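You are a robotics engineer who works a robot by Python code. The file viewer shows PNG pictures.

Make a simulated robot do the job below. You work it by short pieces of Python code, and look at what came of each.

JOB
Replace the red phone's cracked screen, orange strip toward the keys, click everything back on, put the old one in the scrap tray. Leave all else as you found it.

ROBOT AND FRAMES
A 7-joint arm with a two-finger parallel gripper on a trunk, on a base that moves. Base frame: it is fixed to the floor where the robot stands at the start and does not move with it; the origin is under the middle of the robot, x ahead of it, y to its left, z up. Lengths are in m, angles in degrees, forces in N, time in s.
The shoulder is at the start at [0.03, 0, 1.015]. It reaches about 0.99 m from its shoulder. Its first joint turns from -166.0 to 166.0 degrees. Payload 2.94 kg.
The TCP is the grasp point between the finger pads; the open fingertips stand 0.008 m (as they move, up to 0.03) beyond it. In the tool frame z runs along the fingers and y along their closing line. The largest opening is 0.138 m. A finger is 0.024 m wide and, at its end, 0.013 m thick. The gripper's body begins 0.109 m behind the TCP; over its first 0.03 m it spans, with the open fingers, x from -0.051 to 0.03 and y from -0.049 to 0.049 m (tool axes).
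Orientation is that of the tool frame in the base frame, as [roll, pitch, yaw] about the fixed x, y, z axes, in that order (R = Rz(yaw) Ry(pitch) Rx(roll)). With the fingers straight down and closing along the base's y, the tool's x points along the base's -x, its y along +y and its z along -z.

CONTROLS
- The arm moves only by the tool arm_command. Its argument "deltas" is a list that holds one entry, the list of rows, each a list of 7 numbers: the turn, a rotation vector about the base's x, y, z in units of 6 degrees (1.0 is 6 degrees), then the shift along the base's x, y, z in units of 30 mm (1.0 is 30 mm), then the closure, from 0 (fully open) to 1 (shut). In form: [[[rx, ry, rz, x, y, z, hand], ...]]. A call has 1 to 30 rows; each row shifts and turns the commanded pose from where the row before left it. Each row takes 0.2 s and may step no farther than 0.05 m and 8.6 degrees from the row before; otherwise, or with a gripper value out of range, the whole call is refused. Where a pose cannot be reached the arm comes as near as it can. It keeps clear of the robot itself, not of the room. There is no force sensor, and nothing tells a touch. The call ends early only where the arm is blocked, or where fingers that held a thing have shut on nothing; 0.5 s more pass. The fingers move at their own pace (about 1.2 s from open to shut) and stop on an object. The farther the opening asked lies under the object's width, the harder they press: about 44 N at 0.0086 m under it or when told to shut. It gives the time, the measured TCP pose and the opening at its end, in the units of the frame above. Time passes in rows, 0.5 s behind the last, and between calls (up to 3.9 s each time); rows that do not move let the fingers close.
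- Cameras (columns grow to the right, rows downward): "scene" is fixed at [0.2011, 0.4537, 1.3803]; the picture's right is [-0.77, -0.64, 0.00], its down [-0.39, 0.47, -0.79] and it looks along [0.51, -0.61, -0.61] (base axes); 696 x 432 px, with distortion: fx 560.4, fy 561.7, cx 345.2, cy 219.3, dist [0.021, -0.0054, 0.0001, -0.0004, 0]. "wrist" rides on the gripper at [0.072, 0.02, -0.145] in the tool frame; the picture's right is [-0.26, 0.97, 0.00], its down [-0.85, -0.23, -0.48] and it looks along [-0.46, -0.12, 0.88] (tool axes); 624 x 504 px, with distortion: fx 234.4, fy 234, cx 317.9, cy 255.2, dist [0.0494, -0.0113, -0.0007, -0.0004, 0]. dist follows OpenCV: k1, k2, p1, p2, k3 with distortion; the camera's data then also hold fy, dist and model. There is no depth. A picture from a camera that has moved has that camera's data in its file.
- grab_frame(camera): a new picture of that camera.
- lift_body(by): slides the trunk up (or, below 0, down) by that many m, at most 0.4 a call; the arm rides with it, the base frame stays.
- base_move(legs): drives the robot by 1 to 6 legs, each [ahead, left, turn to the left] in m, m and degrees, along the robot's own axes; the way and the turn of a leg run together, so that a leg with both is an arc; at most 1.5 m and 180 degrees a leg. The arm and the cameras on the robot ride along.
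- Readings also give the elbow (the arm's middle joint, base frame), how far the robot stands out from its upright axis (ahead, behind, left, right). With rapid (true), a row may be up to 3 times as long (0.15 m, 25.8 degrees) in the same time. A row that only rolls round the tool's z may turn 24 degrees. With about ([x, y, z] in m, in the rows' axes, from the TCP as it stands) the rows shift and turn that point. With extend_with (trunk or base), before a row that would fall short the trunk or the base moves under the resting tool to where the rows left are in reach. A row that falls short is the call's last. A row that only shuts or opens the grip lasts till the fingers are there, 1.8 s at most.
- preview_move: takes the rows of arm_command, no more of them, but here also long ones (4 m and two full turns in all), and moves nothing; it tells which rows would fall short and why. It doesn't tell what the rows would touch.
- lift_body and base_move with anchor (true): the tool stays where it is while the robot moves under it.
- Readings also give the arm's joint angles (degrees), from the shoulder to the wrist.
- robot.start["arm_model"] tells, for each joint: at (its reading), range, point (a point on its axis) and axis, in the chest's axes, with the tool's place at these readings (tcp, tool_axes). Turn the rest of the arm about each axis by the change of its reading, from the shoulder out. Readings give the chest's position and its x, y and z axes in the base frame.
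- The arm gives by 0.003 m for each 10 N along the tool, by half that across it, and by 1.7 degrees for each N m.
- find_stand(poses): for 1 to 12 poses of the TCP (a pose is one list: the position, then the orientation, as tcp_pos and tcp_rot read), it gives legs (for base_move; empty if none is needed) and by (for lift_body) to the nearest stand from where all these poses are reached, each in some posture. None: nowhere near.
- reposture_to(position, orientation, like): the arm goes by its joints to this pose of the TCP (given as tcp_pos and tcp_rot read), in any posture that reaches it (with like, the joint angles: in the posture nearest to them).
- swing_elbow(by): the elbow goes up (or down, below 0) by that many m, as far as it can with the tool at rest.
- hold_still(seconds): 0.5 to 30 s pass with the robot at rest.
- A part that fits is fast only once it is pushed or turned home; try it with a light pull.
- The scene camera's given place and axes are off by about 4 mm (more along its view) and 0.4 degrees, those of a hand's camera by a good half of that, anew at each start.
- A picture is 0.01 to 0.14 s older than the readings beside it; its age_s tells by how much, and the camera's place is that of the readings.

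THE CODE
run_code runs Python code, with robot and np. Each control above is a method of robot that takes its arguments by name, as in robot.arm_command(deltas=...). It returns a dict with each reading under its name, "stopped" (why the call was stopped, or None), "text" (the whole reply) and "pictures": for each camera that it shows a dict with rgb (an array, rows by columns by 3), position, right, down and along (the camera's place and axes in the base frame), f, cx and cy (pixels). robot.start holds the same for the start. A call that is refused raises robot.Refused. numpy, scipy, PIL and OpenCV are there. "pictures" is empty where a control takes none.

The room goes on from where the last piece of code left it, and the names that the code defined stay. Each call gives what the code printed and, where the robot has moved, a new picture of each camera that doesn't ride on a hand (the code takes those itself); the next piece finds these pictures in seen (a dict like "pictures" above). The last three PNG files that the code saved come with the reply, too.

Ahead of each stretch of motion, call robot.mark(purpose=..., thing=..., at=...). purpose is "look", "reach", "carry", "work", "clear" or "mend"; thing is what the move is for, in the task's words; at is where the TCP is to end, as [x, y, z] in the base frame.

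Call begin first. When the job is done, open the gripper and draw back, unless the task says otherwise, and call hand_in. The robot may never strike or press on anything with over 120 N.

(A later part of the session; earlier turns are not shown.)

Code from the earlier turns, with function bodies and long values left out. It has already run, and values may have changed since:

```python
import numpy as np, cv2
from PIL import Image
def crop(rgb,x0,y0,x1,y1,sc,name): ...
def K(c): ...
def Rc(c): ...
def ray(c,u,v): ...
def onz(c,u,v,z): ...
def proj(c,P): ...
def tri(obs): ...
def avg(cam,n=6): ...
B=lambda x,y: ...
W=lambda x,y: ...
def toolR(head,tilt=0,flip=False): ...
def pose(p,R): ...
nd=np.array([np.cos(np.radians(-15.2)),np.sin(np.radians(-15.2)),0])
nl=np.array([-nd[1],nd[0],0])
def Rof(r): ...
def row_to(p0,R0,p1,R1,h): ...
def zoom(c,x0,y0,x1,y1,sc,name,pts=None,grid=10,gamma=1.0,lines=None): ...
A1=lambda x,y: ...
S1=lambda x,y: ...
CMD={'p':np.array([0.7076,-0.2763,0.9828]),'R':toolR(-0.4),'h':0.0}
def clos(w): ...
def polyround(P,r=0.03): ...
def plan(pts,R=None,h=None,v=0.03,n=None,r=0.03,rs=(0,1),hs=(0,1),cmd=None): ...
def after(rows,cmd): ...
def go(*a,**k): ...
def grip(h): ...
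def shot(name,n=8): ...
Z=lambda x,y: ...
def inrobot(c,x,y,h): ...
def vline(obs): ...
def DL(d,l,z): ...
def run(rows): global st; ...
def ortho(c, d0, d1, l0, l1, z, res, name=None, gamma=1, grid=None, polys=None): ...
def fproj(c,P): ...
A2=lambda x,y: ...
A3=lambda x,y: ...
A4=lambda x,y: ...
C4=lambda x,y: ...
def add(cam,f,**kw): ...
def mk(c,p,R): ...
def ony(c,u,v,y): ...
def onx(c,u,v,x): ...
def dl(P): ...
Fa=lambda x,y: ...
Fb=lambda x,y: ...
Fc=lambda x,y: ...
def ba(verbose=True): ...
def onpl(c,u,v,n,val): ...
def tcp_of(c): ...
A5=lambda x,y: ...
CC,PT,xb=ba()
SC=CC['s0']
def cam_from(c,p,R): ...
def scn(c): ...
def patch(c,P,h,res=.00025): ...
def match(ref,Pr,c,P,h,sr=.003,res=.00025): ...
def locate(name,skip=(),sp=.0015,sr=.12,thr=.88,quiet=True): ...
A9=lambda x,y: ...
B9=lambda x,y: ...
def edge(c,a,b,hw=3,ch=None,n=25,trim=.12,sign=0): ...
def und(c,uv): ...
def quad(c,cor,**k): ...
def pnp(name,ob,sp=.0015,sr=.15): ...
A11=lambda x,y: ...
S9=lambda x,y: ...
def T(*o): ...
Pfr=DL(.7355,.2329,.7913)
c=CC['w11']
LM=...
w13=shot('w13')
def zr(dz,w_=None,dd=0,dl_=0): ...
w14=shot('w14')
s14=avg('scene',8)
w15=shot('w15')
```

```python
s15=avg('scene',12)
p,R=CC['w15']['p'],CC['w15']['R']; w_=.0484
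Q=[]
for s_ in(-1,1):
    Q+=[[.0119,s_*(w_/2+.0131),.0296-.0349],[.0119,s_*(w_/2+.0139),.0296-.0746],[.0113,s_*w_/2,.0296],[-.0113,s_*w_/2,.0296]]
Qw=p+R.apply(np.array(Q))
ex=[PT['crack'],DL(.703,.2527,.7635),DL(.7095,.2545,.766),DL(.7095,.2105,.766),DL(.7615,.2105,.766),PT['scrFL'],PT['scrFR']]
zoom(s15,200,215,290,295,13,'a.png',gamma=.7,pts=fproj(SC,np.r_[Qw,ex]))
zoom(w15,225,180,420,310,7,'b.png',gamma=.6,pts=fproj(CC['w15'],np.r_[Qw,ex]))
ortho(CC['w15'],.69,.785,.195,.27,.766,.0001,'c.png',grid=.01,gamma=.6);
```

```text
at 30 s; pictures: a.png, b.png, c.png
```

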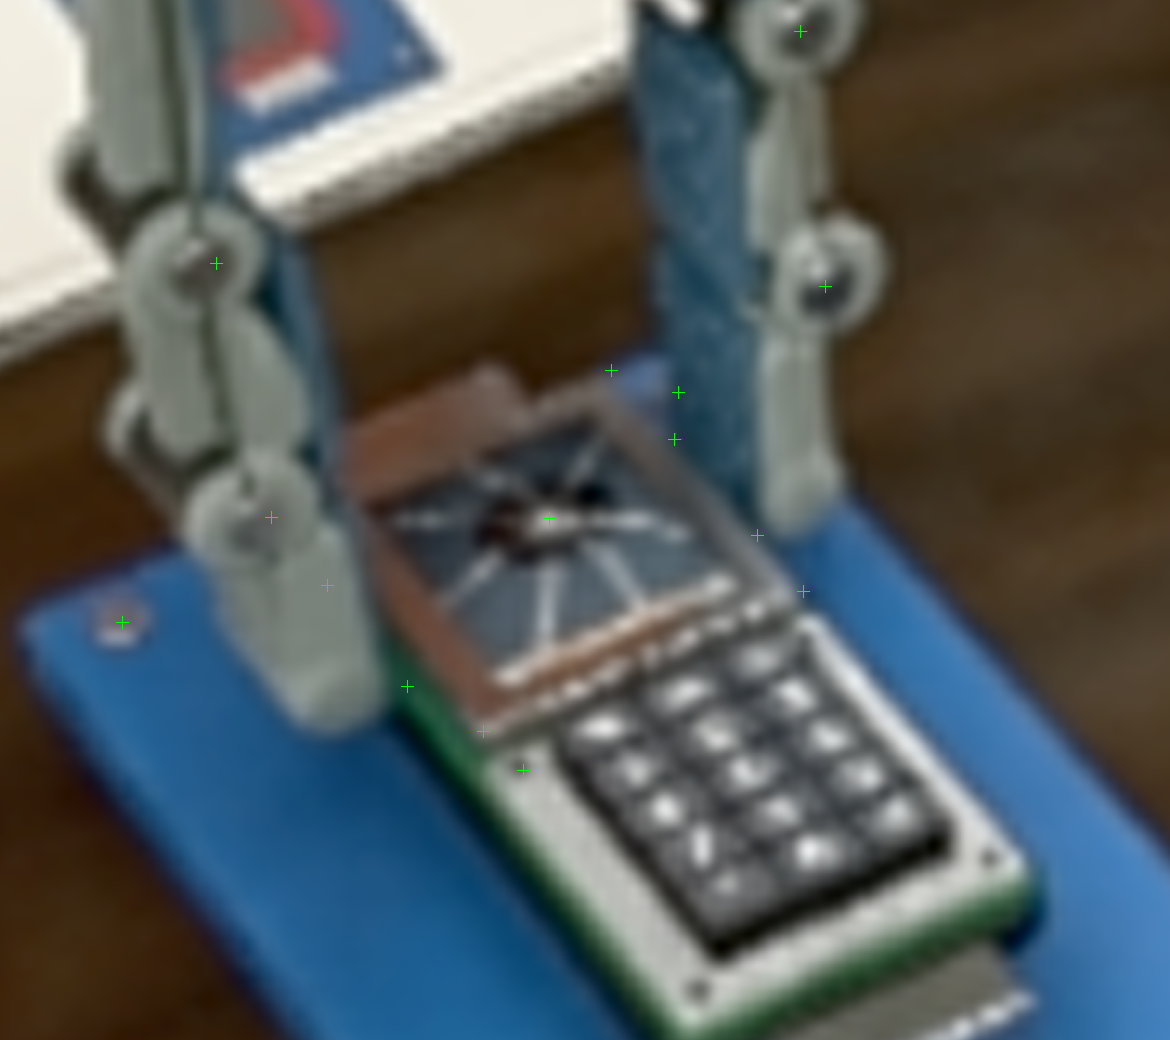

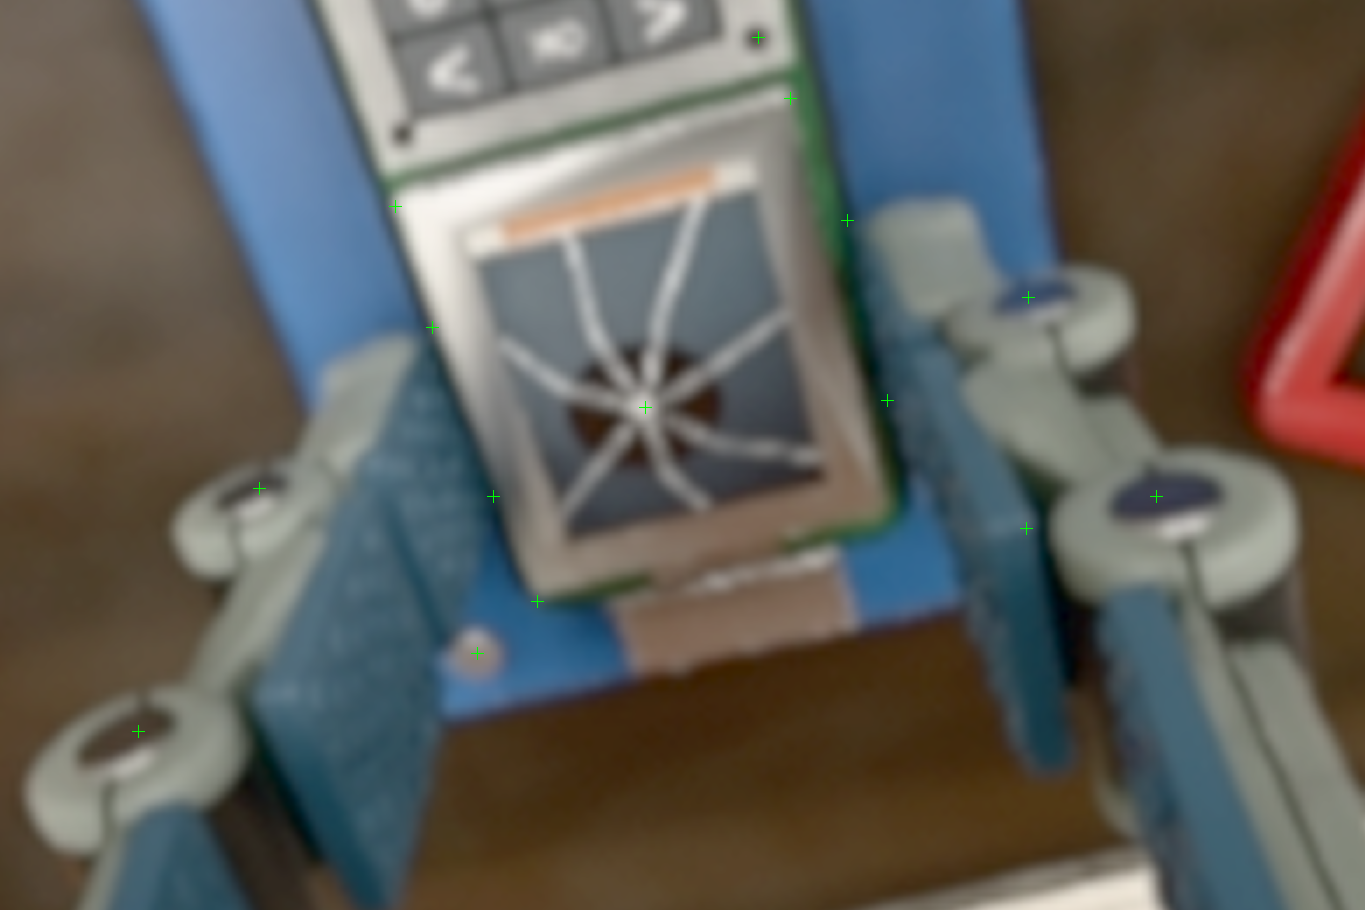

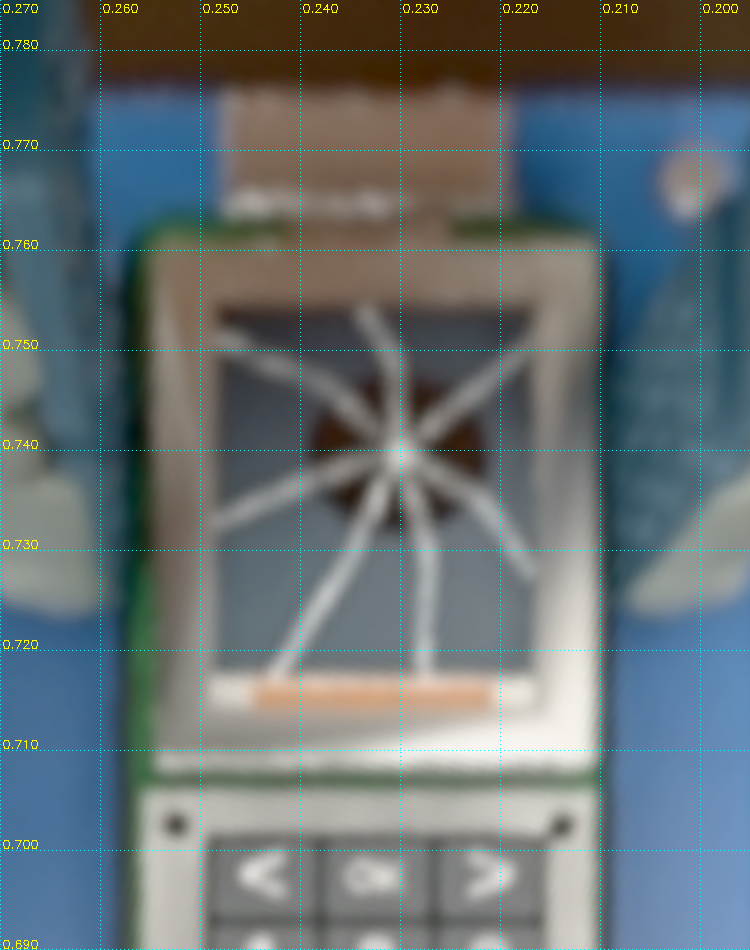

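```python
robot.mark(purpose='mend',thing="screen's metal frame",at=list(DL(.7355,.2329,.7945)))
run([zr(0,.052),zr(.0028,.052,0,-.0004),zr(0,.052),zr(0,.0455),zr(-.002,.0455),zr(-.002,.0455)])
w16=shot('w16'); locate('w16')
zoom(w16,255,160,385,300,8,'a.png',gamma=.7)
s16=avg('scene',8); zoom(s16,212,235,292,305,15,'c.png',gamma=.7)
```

```text
t 32.6 stopped None cmd [0.7707 0.0315 0.7932] meas [0.7696, 0.033, 0.7937] [179.9, 0.0, 164.8] err mm [-1.1  1.5  0.5] [0.02 0.07 0.2 ] open 0.0455 q [-14.3, 19.2, -28.4, 132.2, 17.4, 32.0, -12.8] chest [0.4014, 0.1042, 1.0157]
w16 TCP [0.7355 0.233  0.7946] -cmd [0.  0.5 1.4] rot-cmd [ 0.13 -0.08  0.09] n 17 rms px 0.26
at 33 s; pictures: scene, a.png, c.png
```

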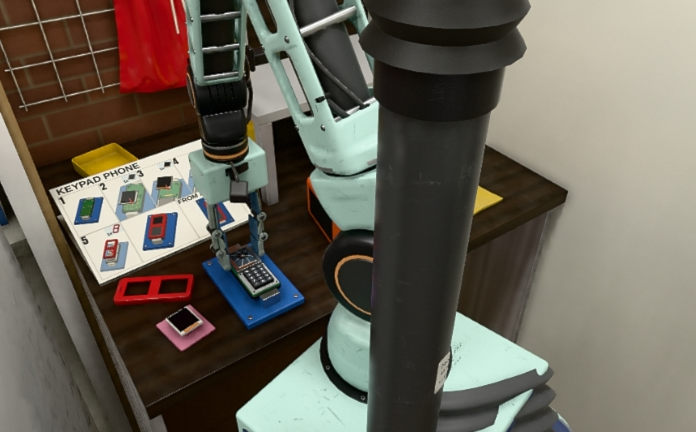

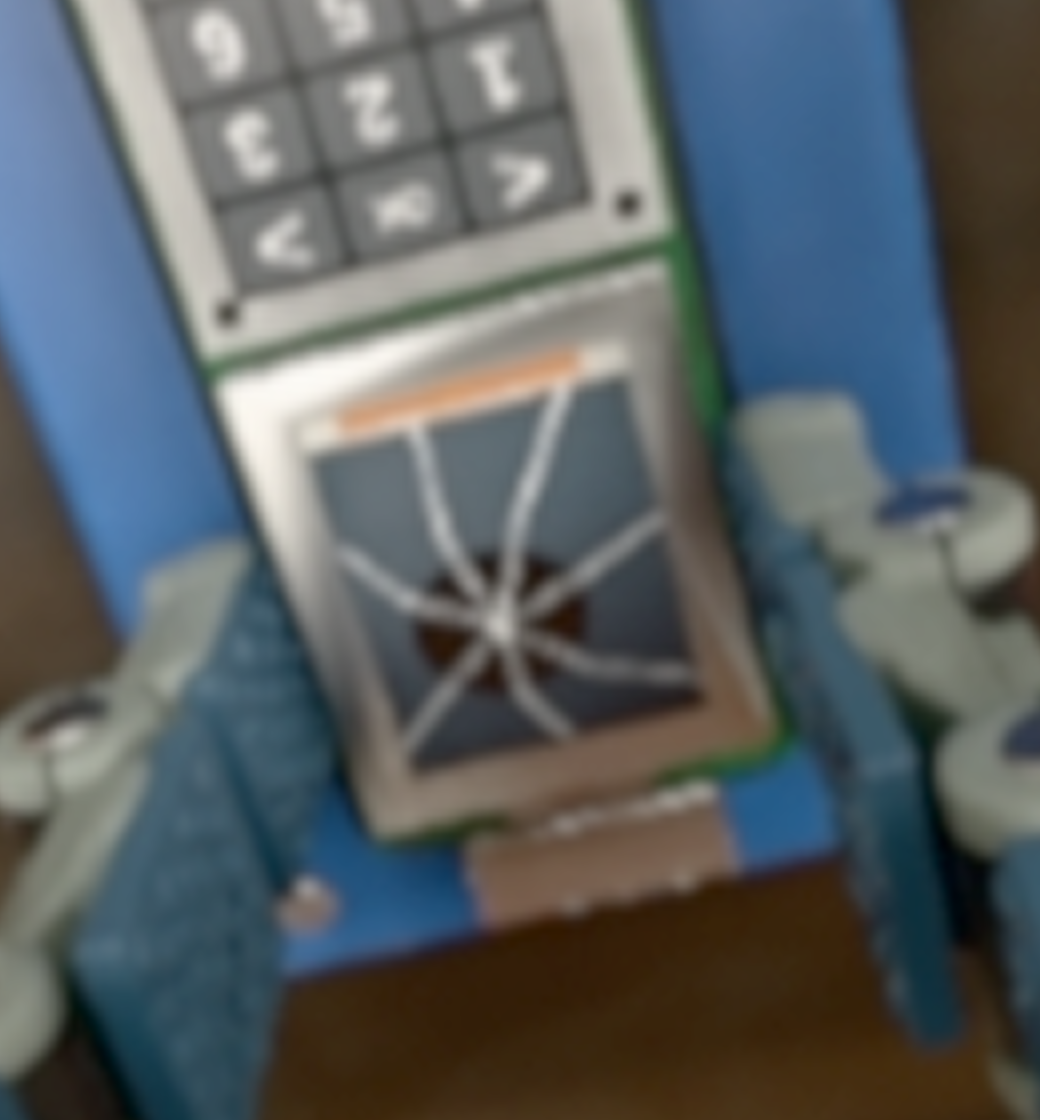

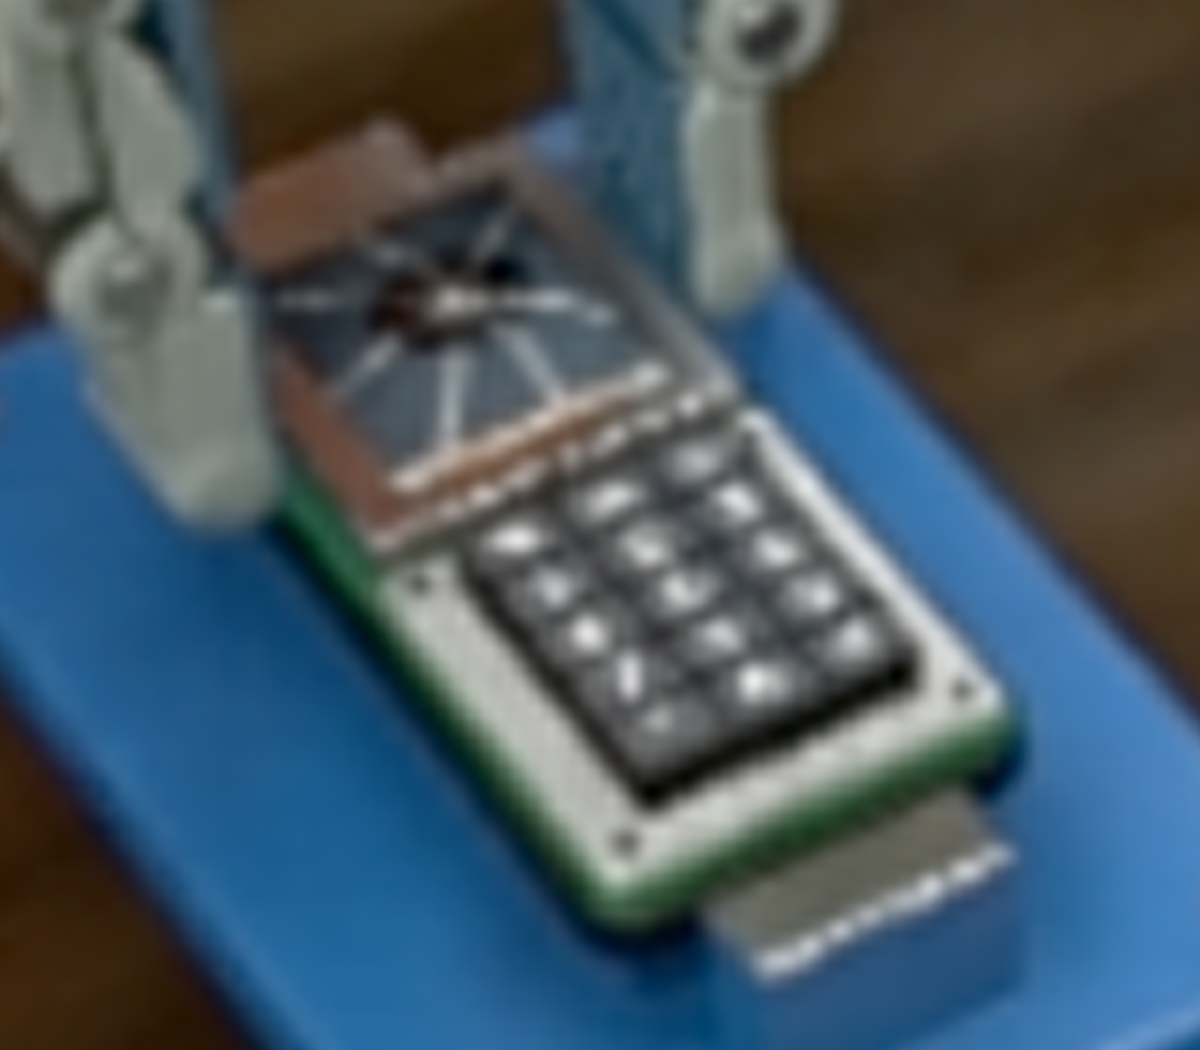

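```python
robot.mark(purpose='reach',thing="screen's metal frame",at=list(DL(.7355,.2329,.7948)))
run([zr(.0018,.0455),zr(0,.036)])
w17=shot('w17'); locate('w17'); FRCMD=dict(CMD)
zoom(w17,255,160,385,300,8,'a.png',gamma=.7)
```

```text
t 33.2 stopped None cmd [0.7707 0.0315 0.795 ] meas [0.7696, 0.033, 0.7936] [179.9, 0.0, 164.8] err mm [-1.1  1.5 -1.4] [0.02 0.07 0.2 ] open 0.0455 q [-14.3, 19.1, -28.4, 132.2, 17.4, 32.0, -12.8] chest [0.4016, 0.1042, 1.0155]
w17 TCP [0.7357 0.2331 0.7945] -cmd [ 0.2  0.6 -0.5] rot-cmd [0.08 0.16 0.09] n 17 rms px 0.27
at 33 s; pictures: scene, a.png
```

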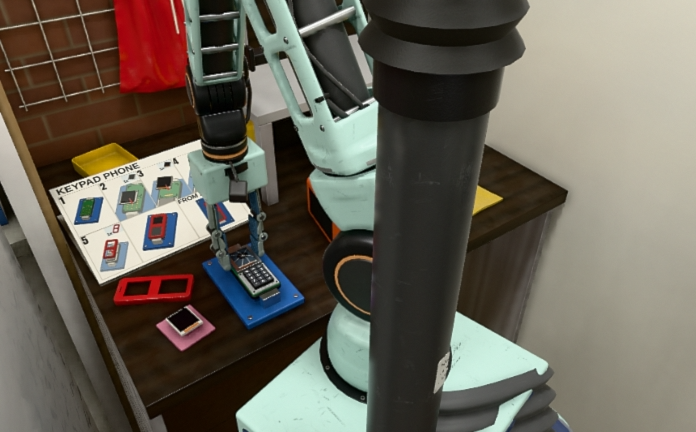

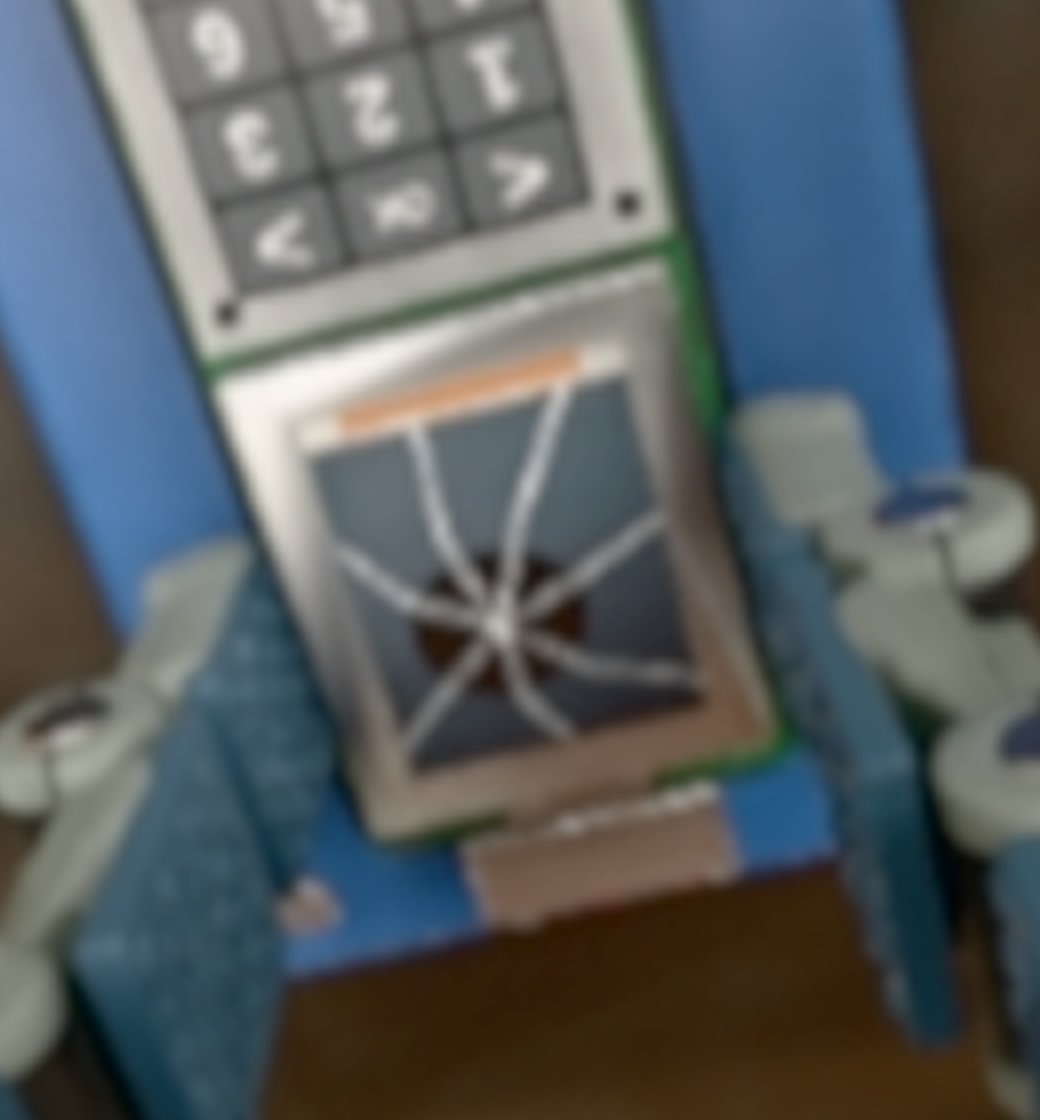

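```python
robot.mark(purpose='work',thing="screen's metal frame (pull it off)",at=list(DL(.7355,.2329,.807)))
run([zr(dz) for dz in (.001,.0015,.0015,.002,.002,.002,.002)])
w18=shot('w18'); locate('w18')
zoom(w18,255,160,385,300,8,'a.png',gamma=.7)
s18=avg('scene',8); zoom(s18,212,228,292,298,15,'c.png',gamma=.7)
```

```text
t 34.9 stopped None cmd [0.7707 0.0315 0.807 ] meas [0.7719, 0.0337, 0.8061] [179.9, 0.1, 164.8] err mm [ 1.2  2.2 -0.9] [-0.01 -0.02  0.2 ] open 0.0433 q [-15.4, 17.3, -29.5, 131.9, 15.5, 33.8, -11.1] chest [0.4016, 0.1041, 1.0156]
w18 TCP [0.7361 0.2331 0.8062] -cmd [ 0.6  0.6 -0.8] rot-cmd [0.07 0.09 0.07] n 17 rms px 0.22
at 35 s; pictures: scene, a.png, c.png
```

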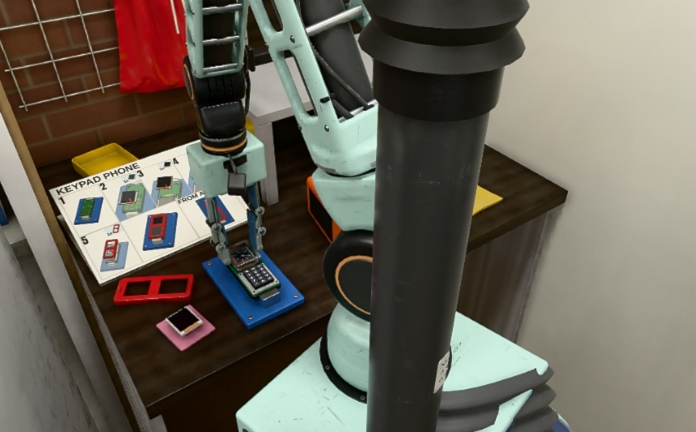

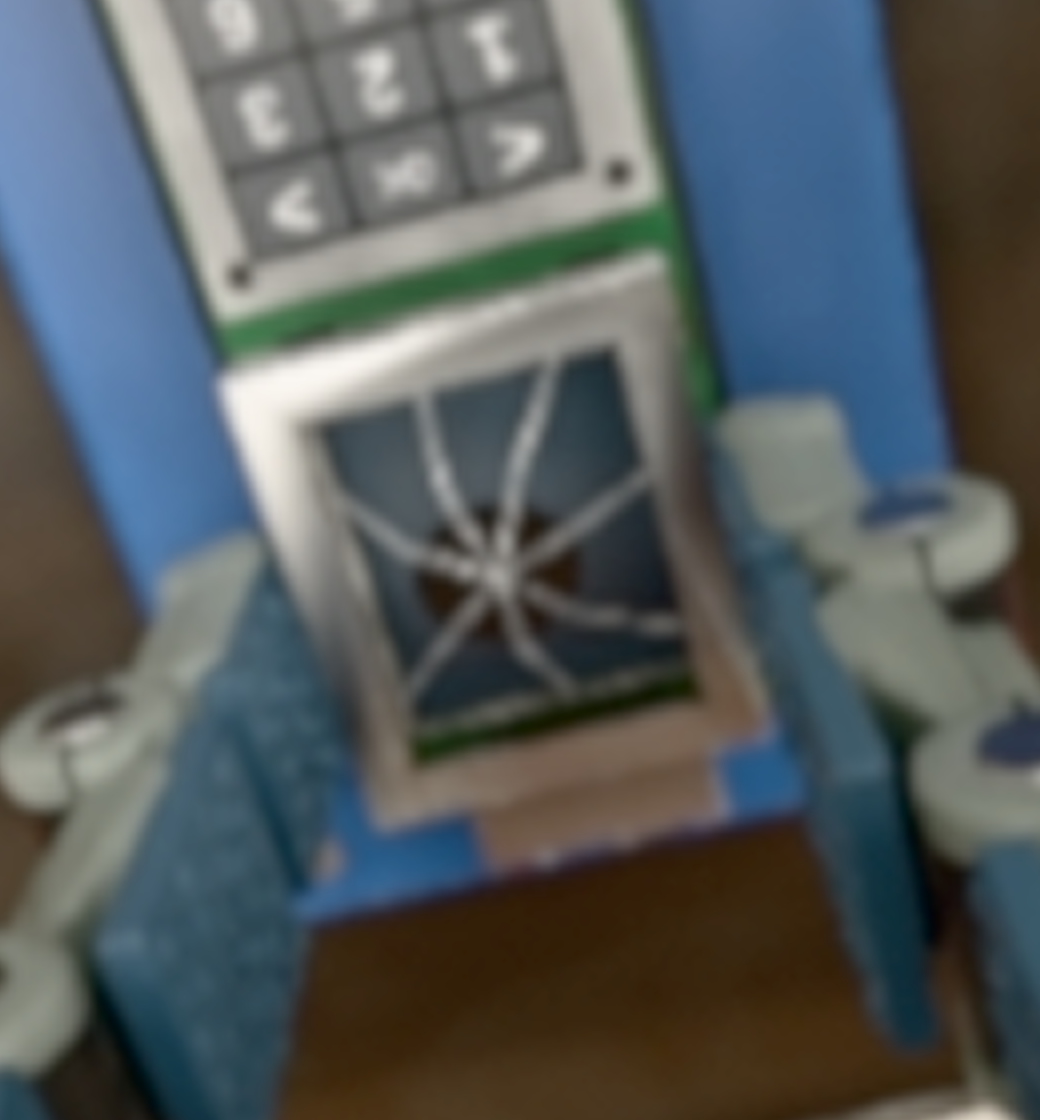

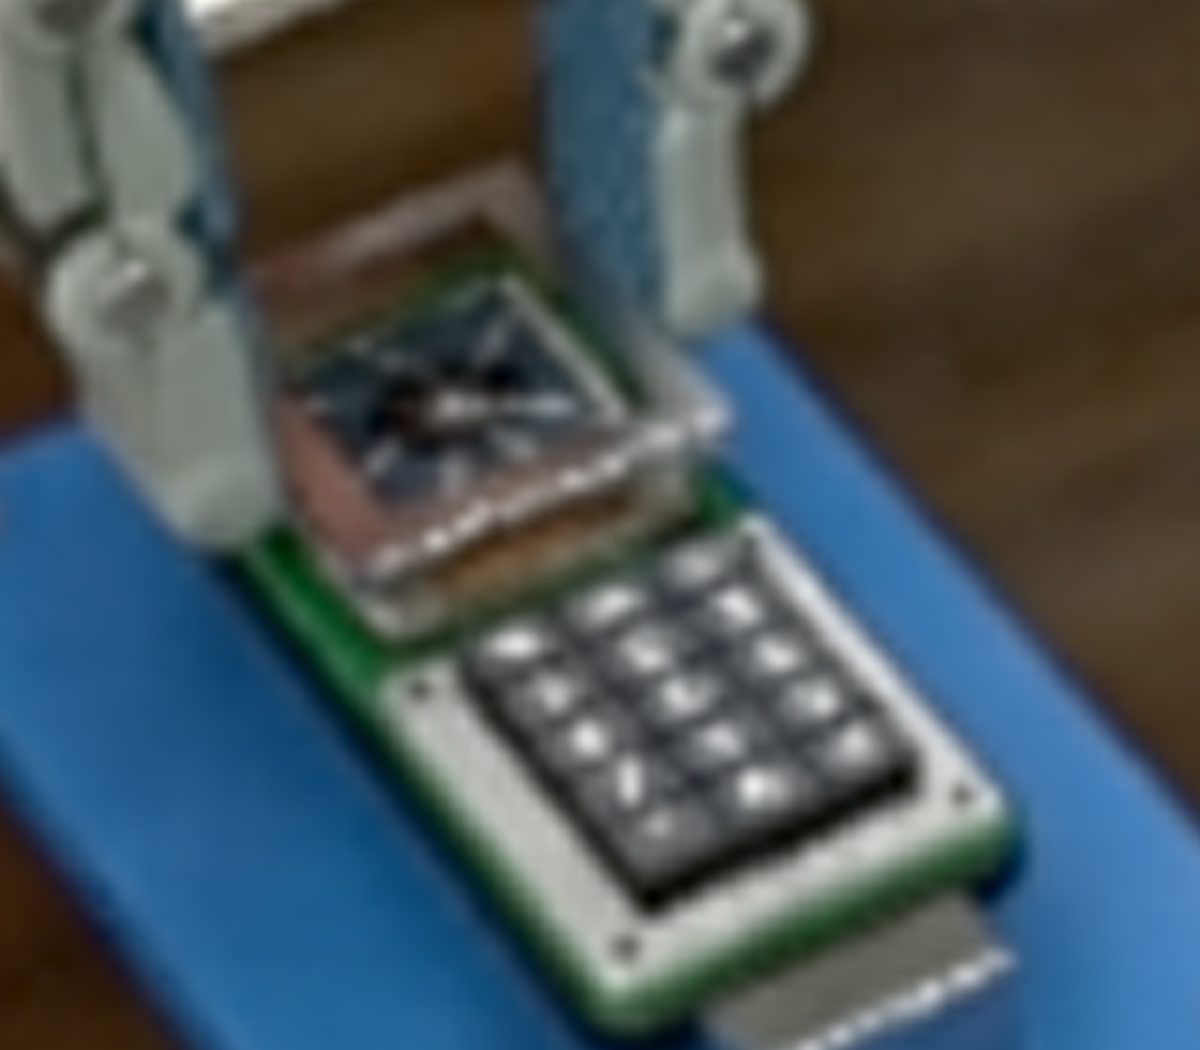

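```python
a=ortho(CC['w9'],.76,.89,.16,.34,.7277,.0002,grid=.01,gamma=.6)
b=ortho(CC['w18'],.76,.89,.16,.34,.7277,.0002,grid=.01,gamma=.6)
Image.fromarray(np.vstack([a,b])).save('a.png')
print(dl(onz(CC['w9'],*A9(500,470),.7377)))
p=CC['w18']['p']; W_=p+[0,0,.272]
zoom(s18,150,0,330,200,5,'b.png',gamma=.6,pts=fproj(SC,np.array([W_,W_+.05*nl,W_-.05*nl,W_+.05*nd,W_-.05*nd])))
```

```text
[0.7938 0.2262 0.7377]
at 35 s; pictures: a.png, b.png
```

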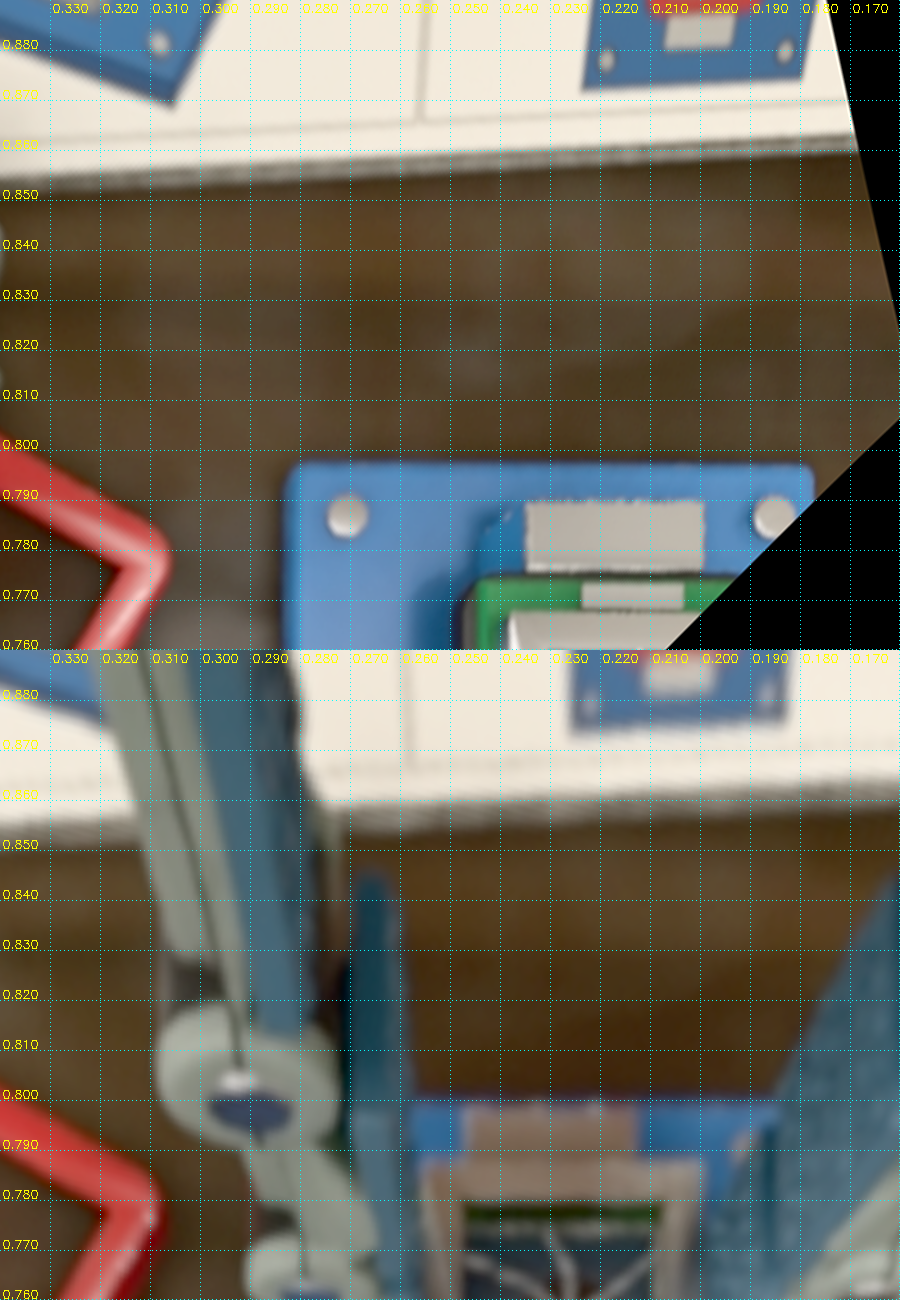

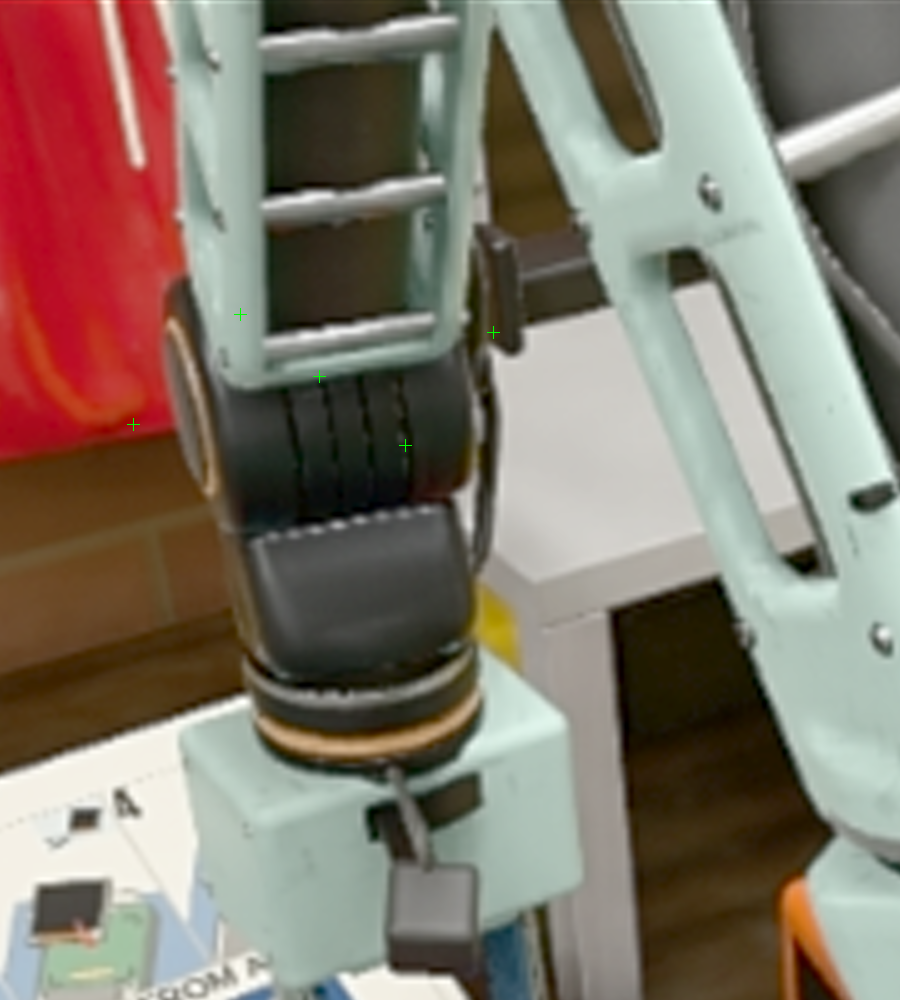

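```python
Pfp=DL(.8248,.247,.759)
robot.mark(purpose='carry',thing="screen's metal frame",at=list(Pfp))
go([DL(.745,.234,.814),DL(.8248,.247,.812),DL(.8248,.247,.776)],n=10,r=.025)
w19=shot('w19'); locate('w19',quiet=False)
zoom(w19,220,100,420,330,5,'a.png',gamma=.7)
ortho(CC['w19'],.78,.87,.20,.29,CC['w19']['p'][2]-(.796-.7672),.0001,'c.png',grid=.01,gamma=.6);
```

```text
t 37.2 stopped None cmd [0.8607 0.0221 0.776 ] meas [0.8624, 0.0234, 0.7729] [179.8, 0.4, 164.7] err mm [ 1.7  1.3 -3.1] [ 0.01 -0.34  0.1 ] open 0.0433 q [-11.1, 31.7, -25.7, 115.6, 22.5, 37.0, -14.5] chest [0.4017, 0.1041, 1.0151]
w19 TCP [0.8259 0.2481 0.7747] -cmd [ 1.1  1.1 -1.3] rot-cmd [-0.   -0.08  0.06] n 6 rms px 0.54 ['cardNL', 'cardNR', 'plFR', 'scrFR', 'plFL', 'kpinL']
at 37 s; pictures: scene, a.png, c.png
```

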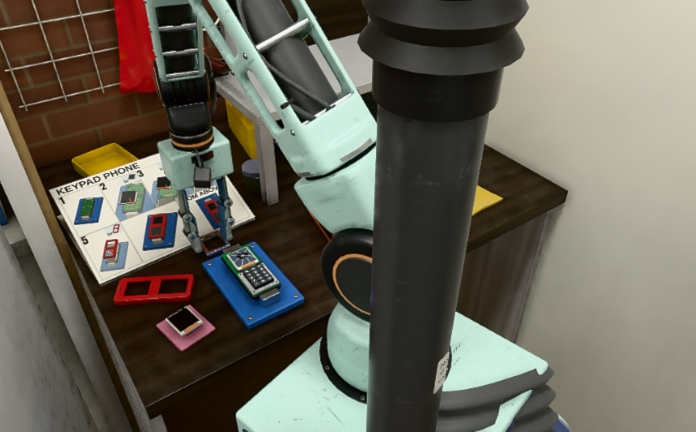

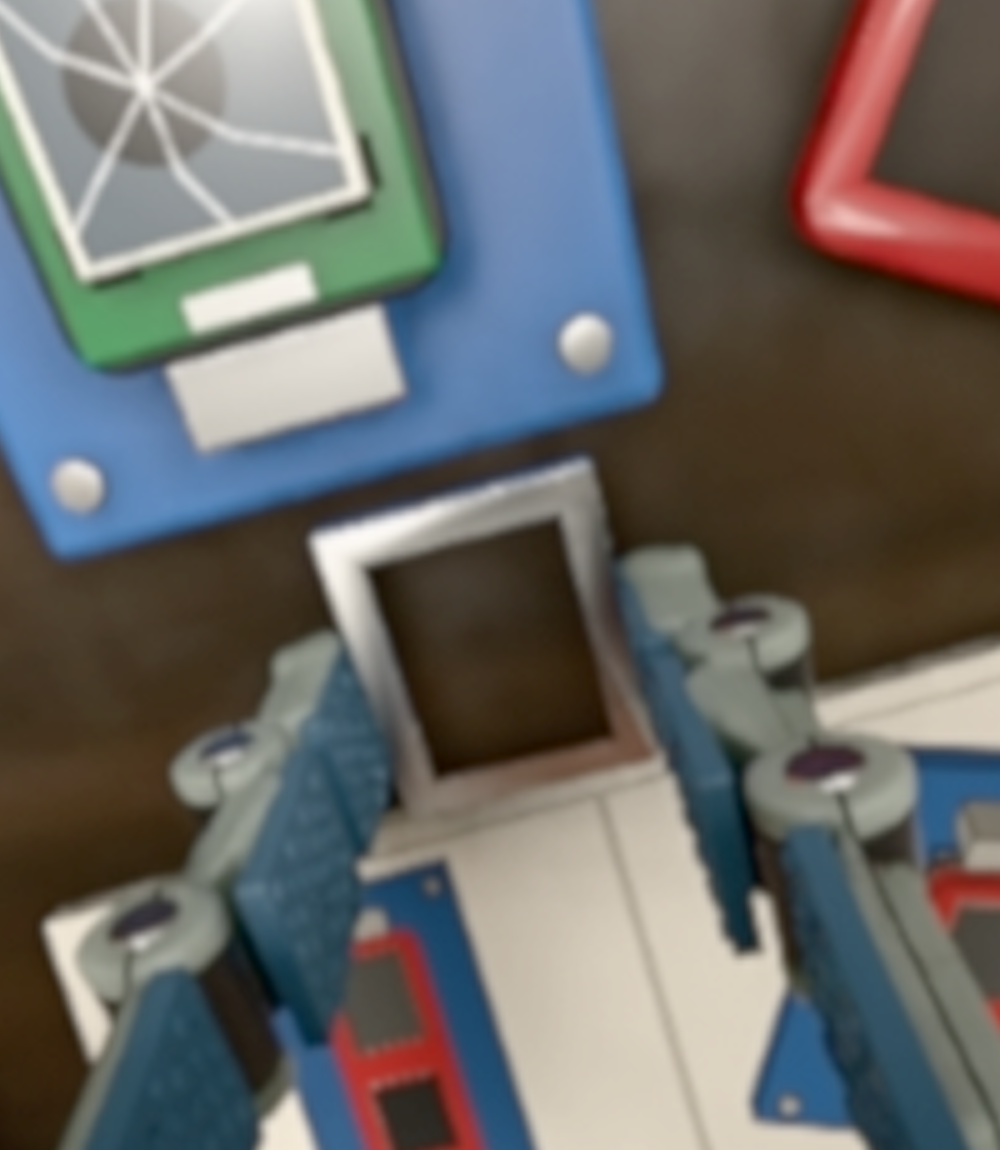

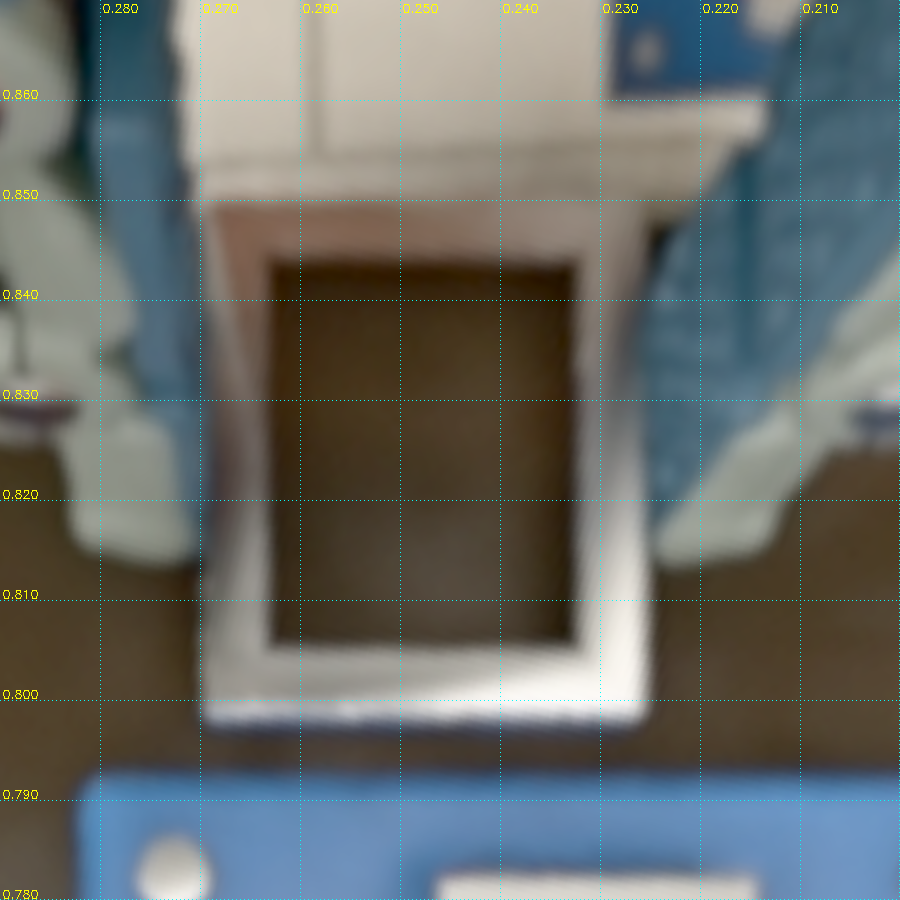

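```python
run([zr(dz) for dz in (-.004,-.006,-.004,-.0018,-.0007)])
w20=shot('w20'); locate('w20',quiet=False)
zoom(w20,255,160,385,300,8,'a.png',gamma=.7)
s20=avg('scene',8); zoom(s20,180,220,292,305,12,'c.png',gamma=.6)
```

```text
t 38.3 stopped None cmd [0.8607 0.0221 0.7595] meas [0.8613, 0.0242, 0.7581] [179.9, 0.4, 164.7] err mm [ 0.6  2.1 -1.4] [-0.09 -0.31  0.1 ] open 0.0433 q [-10.1, 33.5, -24.5, 115.7, 23.5, 35.2, -15.4] chest [0.4015, 0.1042, 1.0152]
w20 TCP [0.8255 0.2475 0.7599] -cmd [0.7 0.5 0.4] rot-cmd [-0.09  0.06 -0.03] n 5 rms px 0.42 ['cardNL', 'cardNR', 'plFR', 'scrFR', 'plFL']
at 38 s; pictures: scene, a.png, c.png
```

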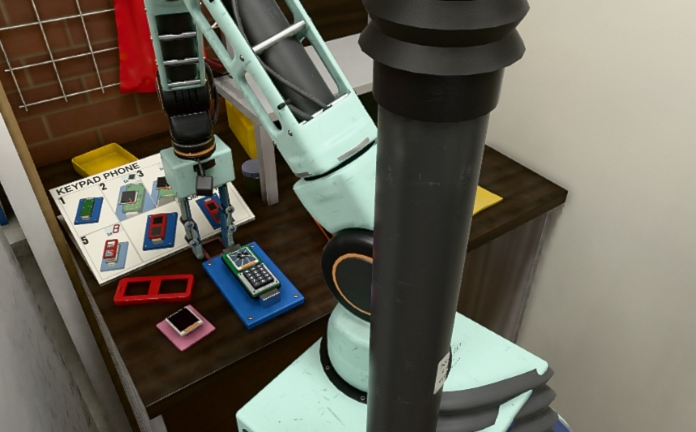

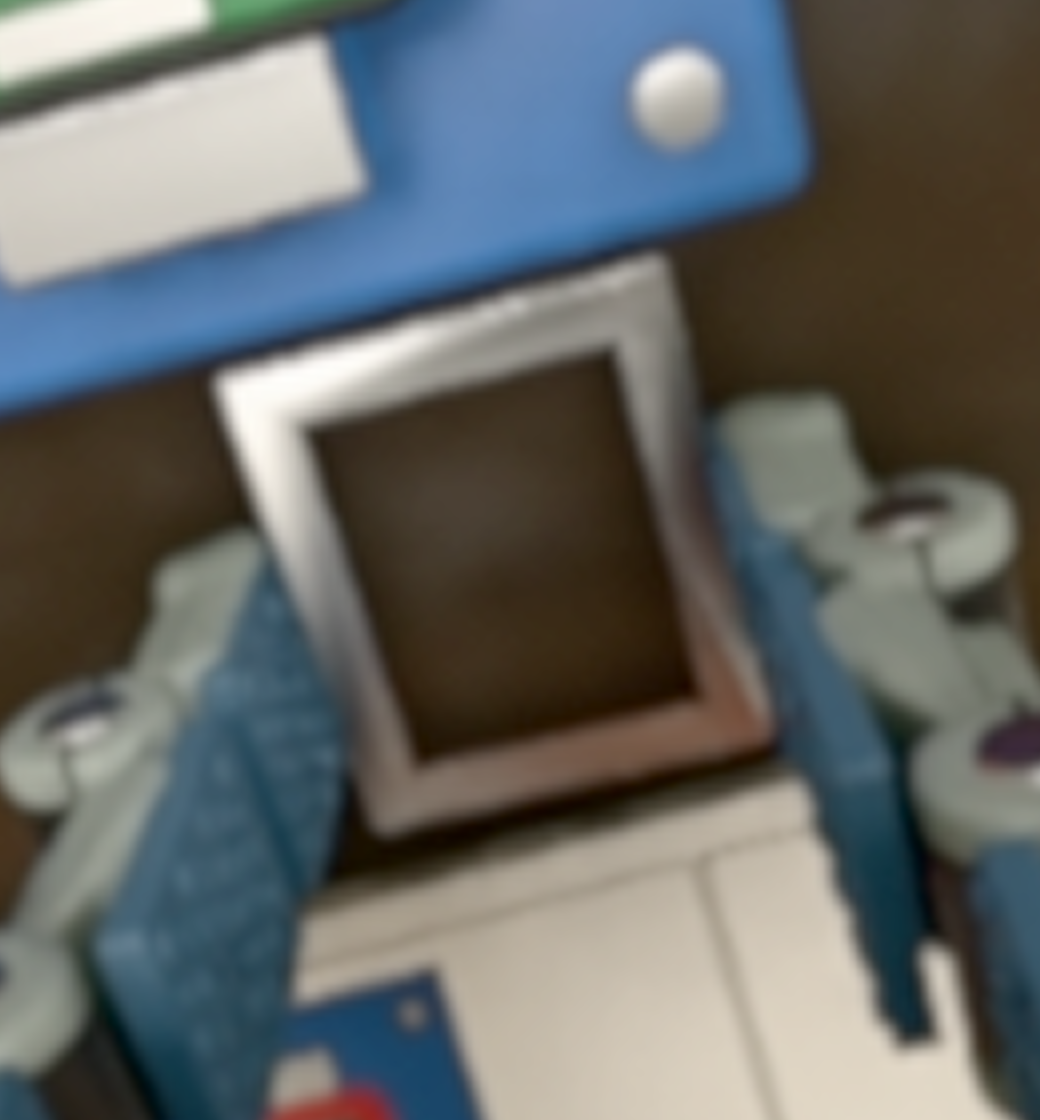

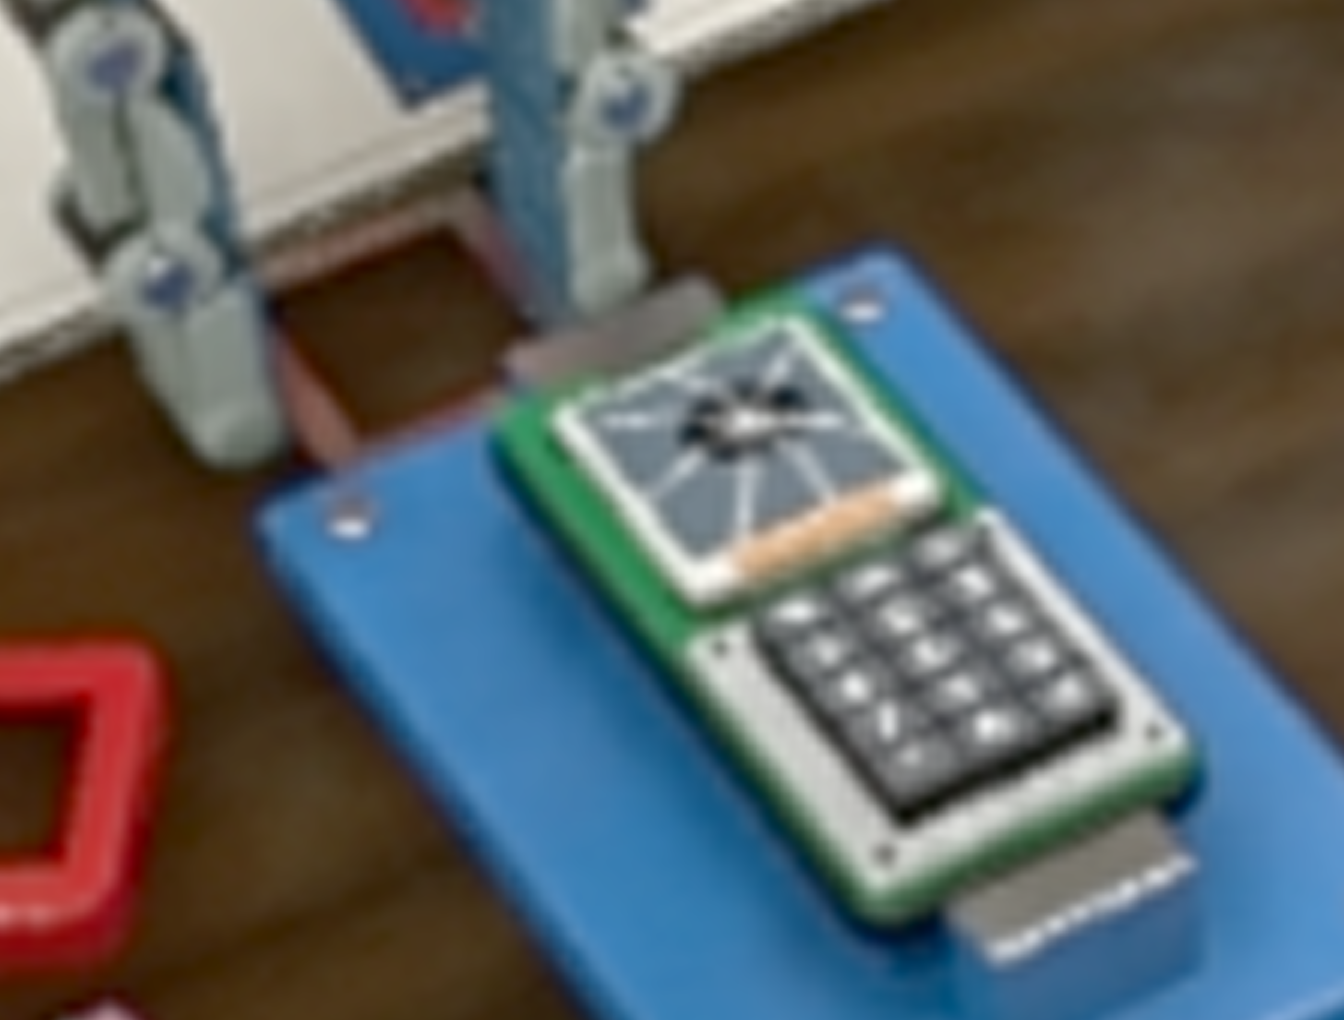

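```python
robot.mark(purpose='clear',thing="screen's metal frame",at=list(DL(.8248,.247,.81)))
run([zr(0,.053)]); FPCMD=dict(CMD)
w21=shot('w21'); locate('w21')
robot.mark(purpose='reach',thing="cracked screen",at=list(DL(.7345,.233,.795)))
go([DL(.8248,.247,.818),DL(.7345,.2328,.818),DL(.7345,.2328,.805)],h=clos(.044),n=11,r=.02,hs=(.4,.6))
w22=shot('w22'); locate('w22')
zoom(w21,255,160,385,300,8,'b.png',gamma=.7)
zoom(w22,255,160,385,300,8,'a.png',gamma=.7)
ortho(CC['w22'],.69,.785,.195,.27,.7666,.0001,'c.png',grid=.01,gamma=.8);
```

```text
t 38.9 stopped None cmd [0.8607 0.0221 0.7595] meas [0.8614, 0.0241, 0.7576] [180.0, 0.3, 164.7] err mm [ 0.7  2.  -1.9] [-0.16 -0.19  0.1 ] open 0.0525 q [-10.1, 33.6, -24.5, 115.6, 23.5, 35.2, -15.3] chest [0.4015, 0.1041, 1.0151]
w21 TCP [0.8255 0.2476 0.7599] -cmd [0.7 0.6 0.4] rot-cmd [-0.35  0.03 -0.03] n 5 rms px 0.76 
t 41.5 stopped None cmd [0.7698 0.0321 0.805 ] meas [0.7711, 0.0355, 0.803] [-179.9, 0.1, 164.7] err mm [ 1.3  3.4 -2. ] [-0.2   0.03  0.1 ] open 0.0441 q [-15.7, 17.5, -29.5, 132.1, 15.4, 33.4, -10.7] chest [0.4017, 0.1041, 1.0151]
w22 TCP [0.7346 0.2342 0.8042] -cmd [ 0.1  1.4 -0.8] rot-cmd [-0.11  0.17  0.05] n 17 rms px 0.25
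at 42 s; pictures: scene, b.png, a.png, c.png
```

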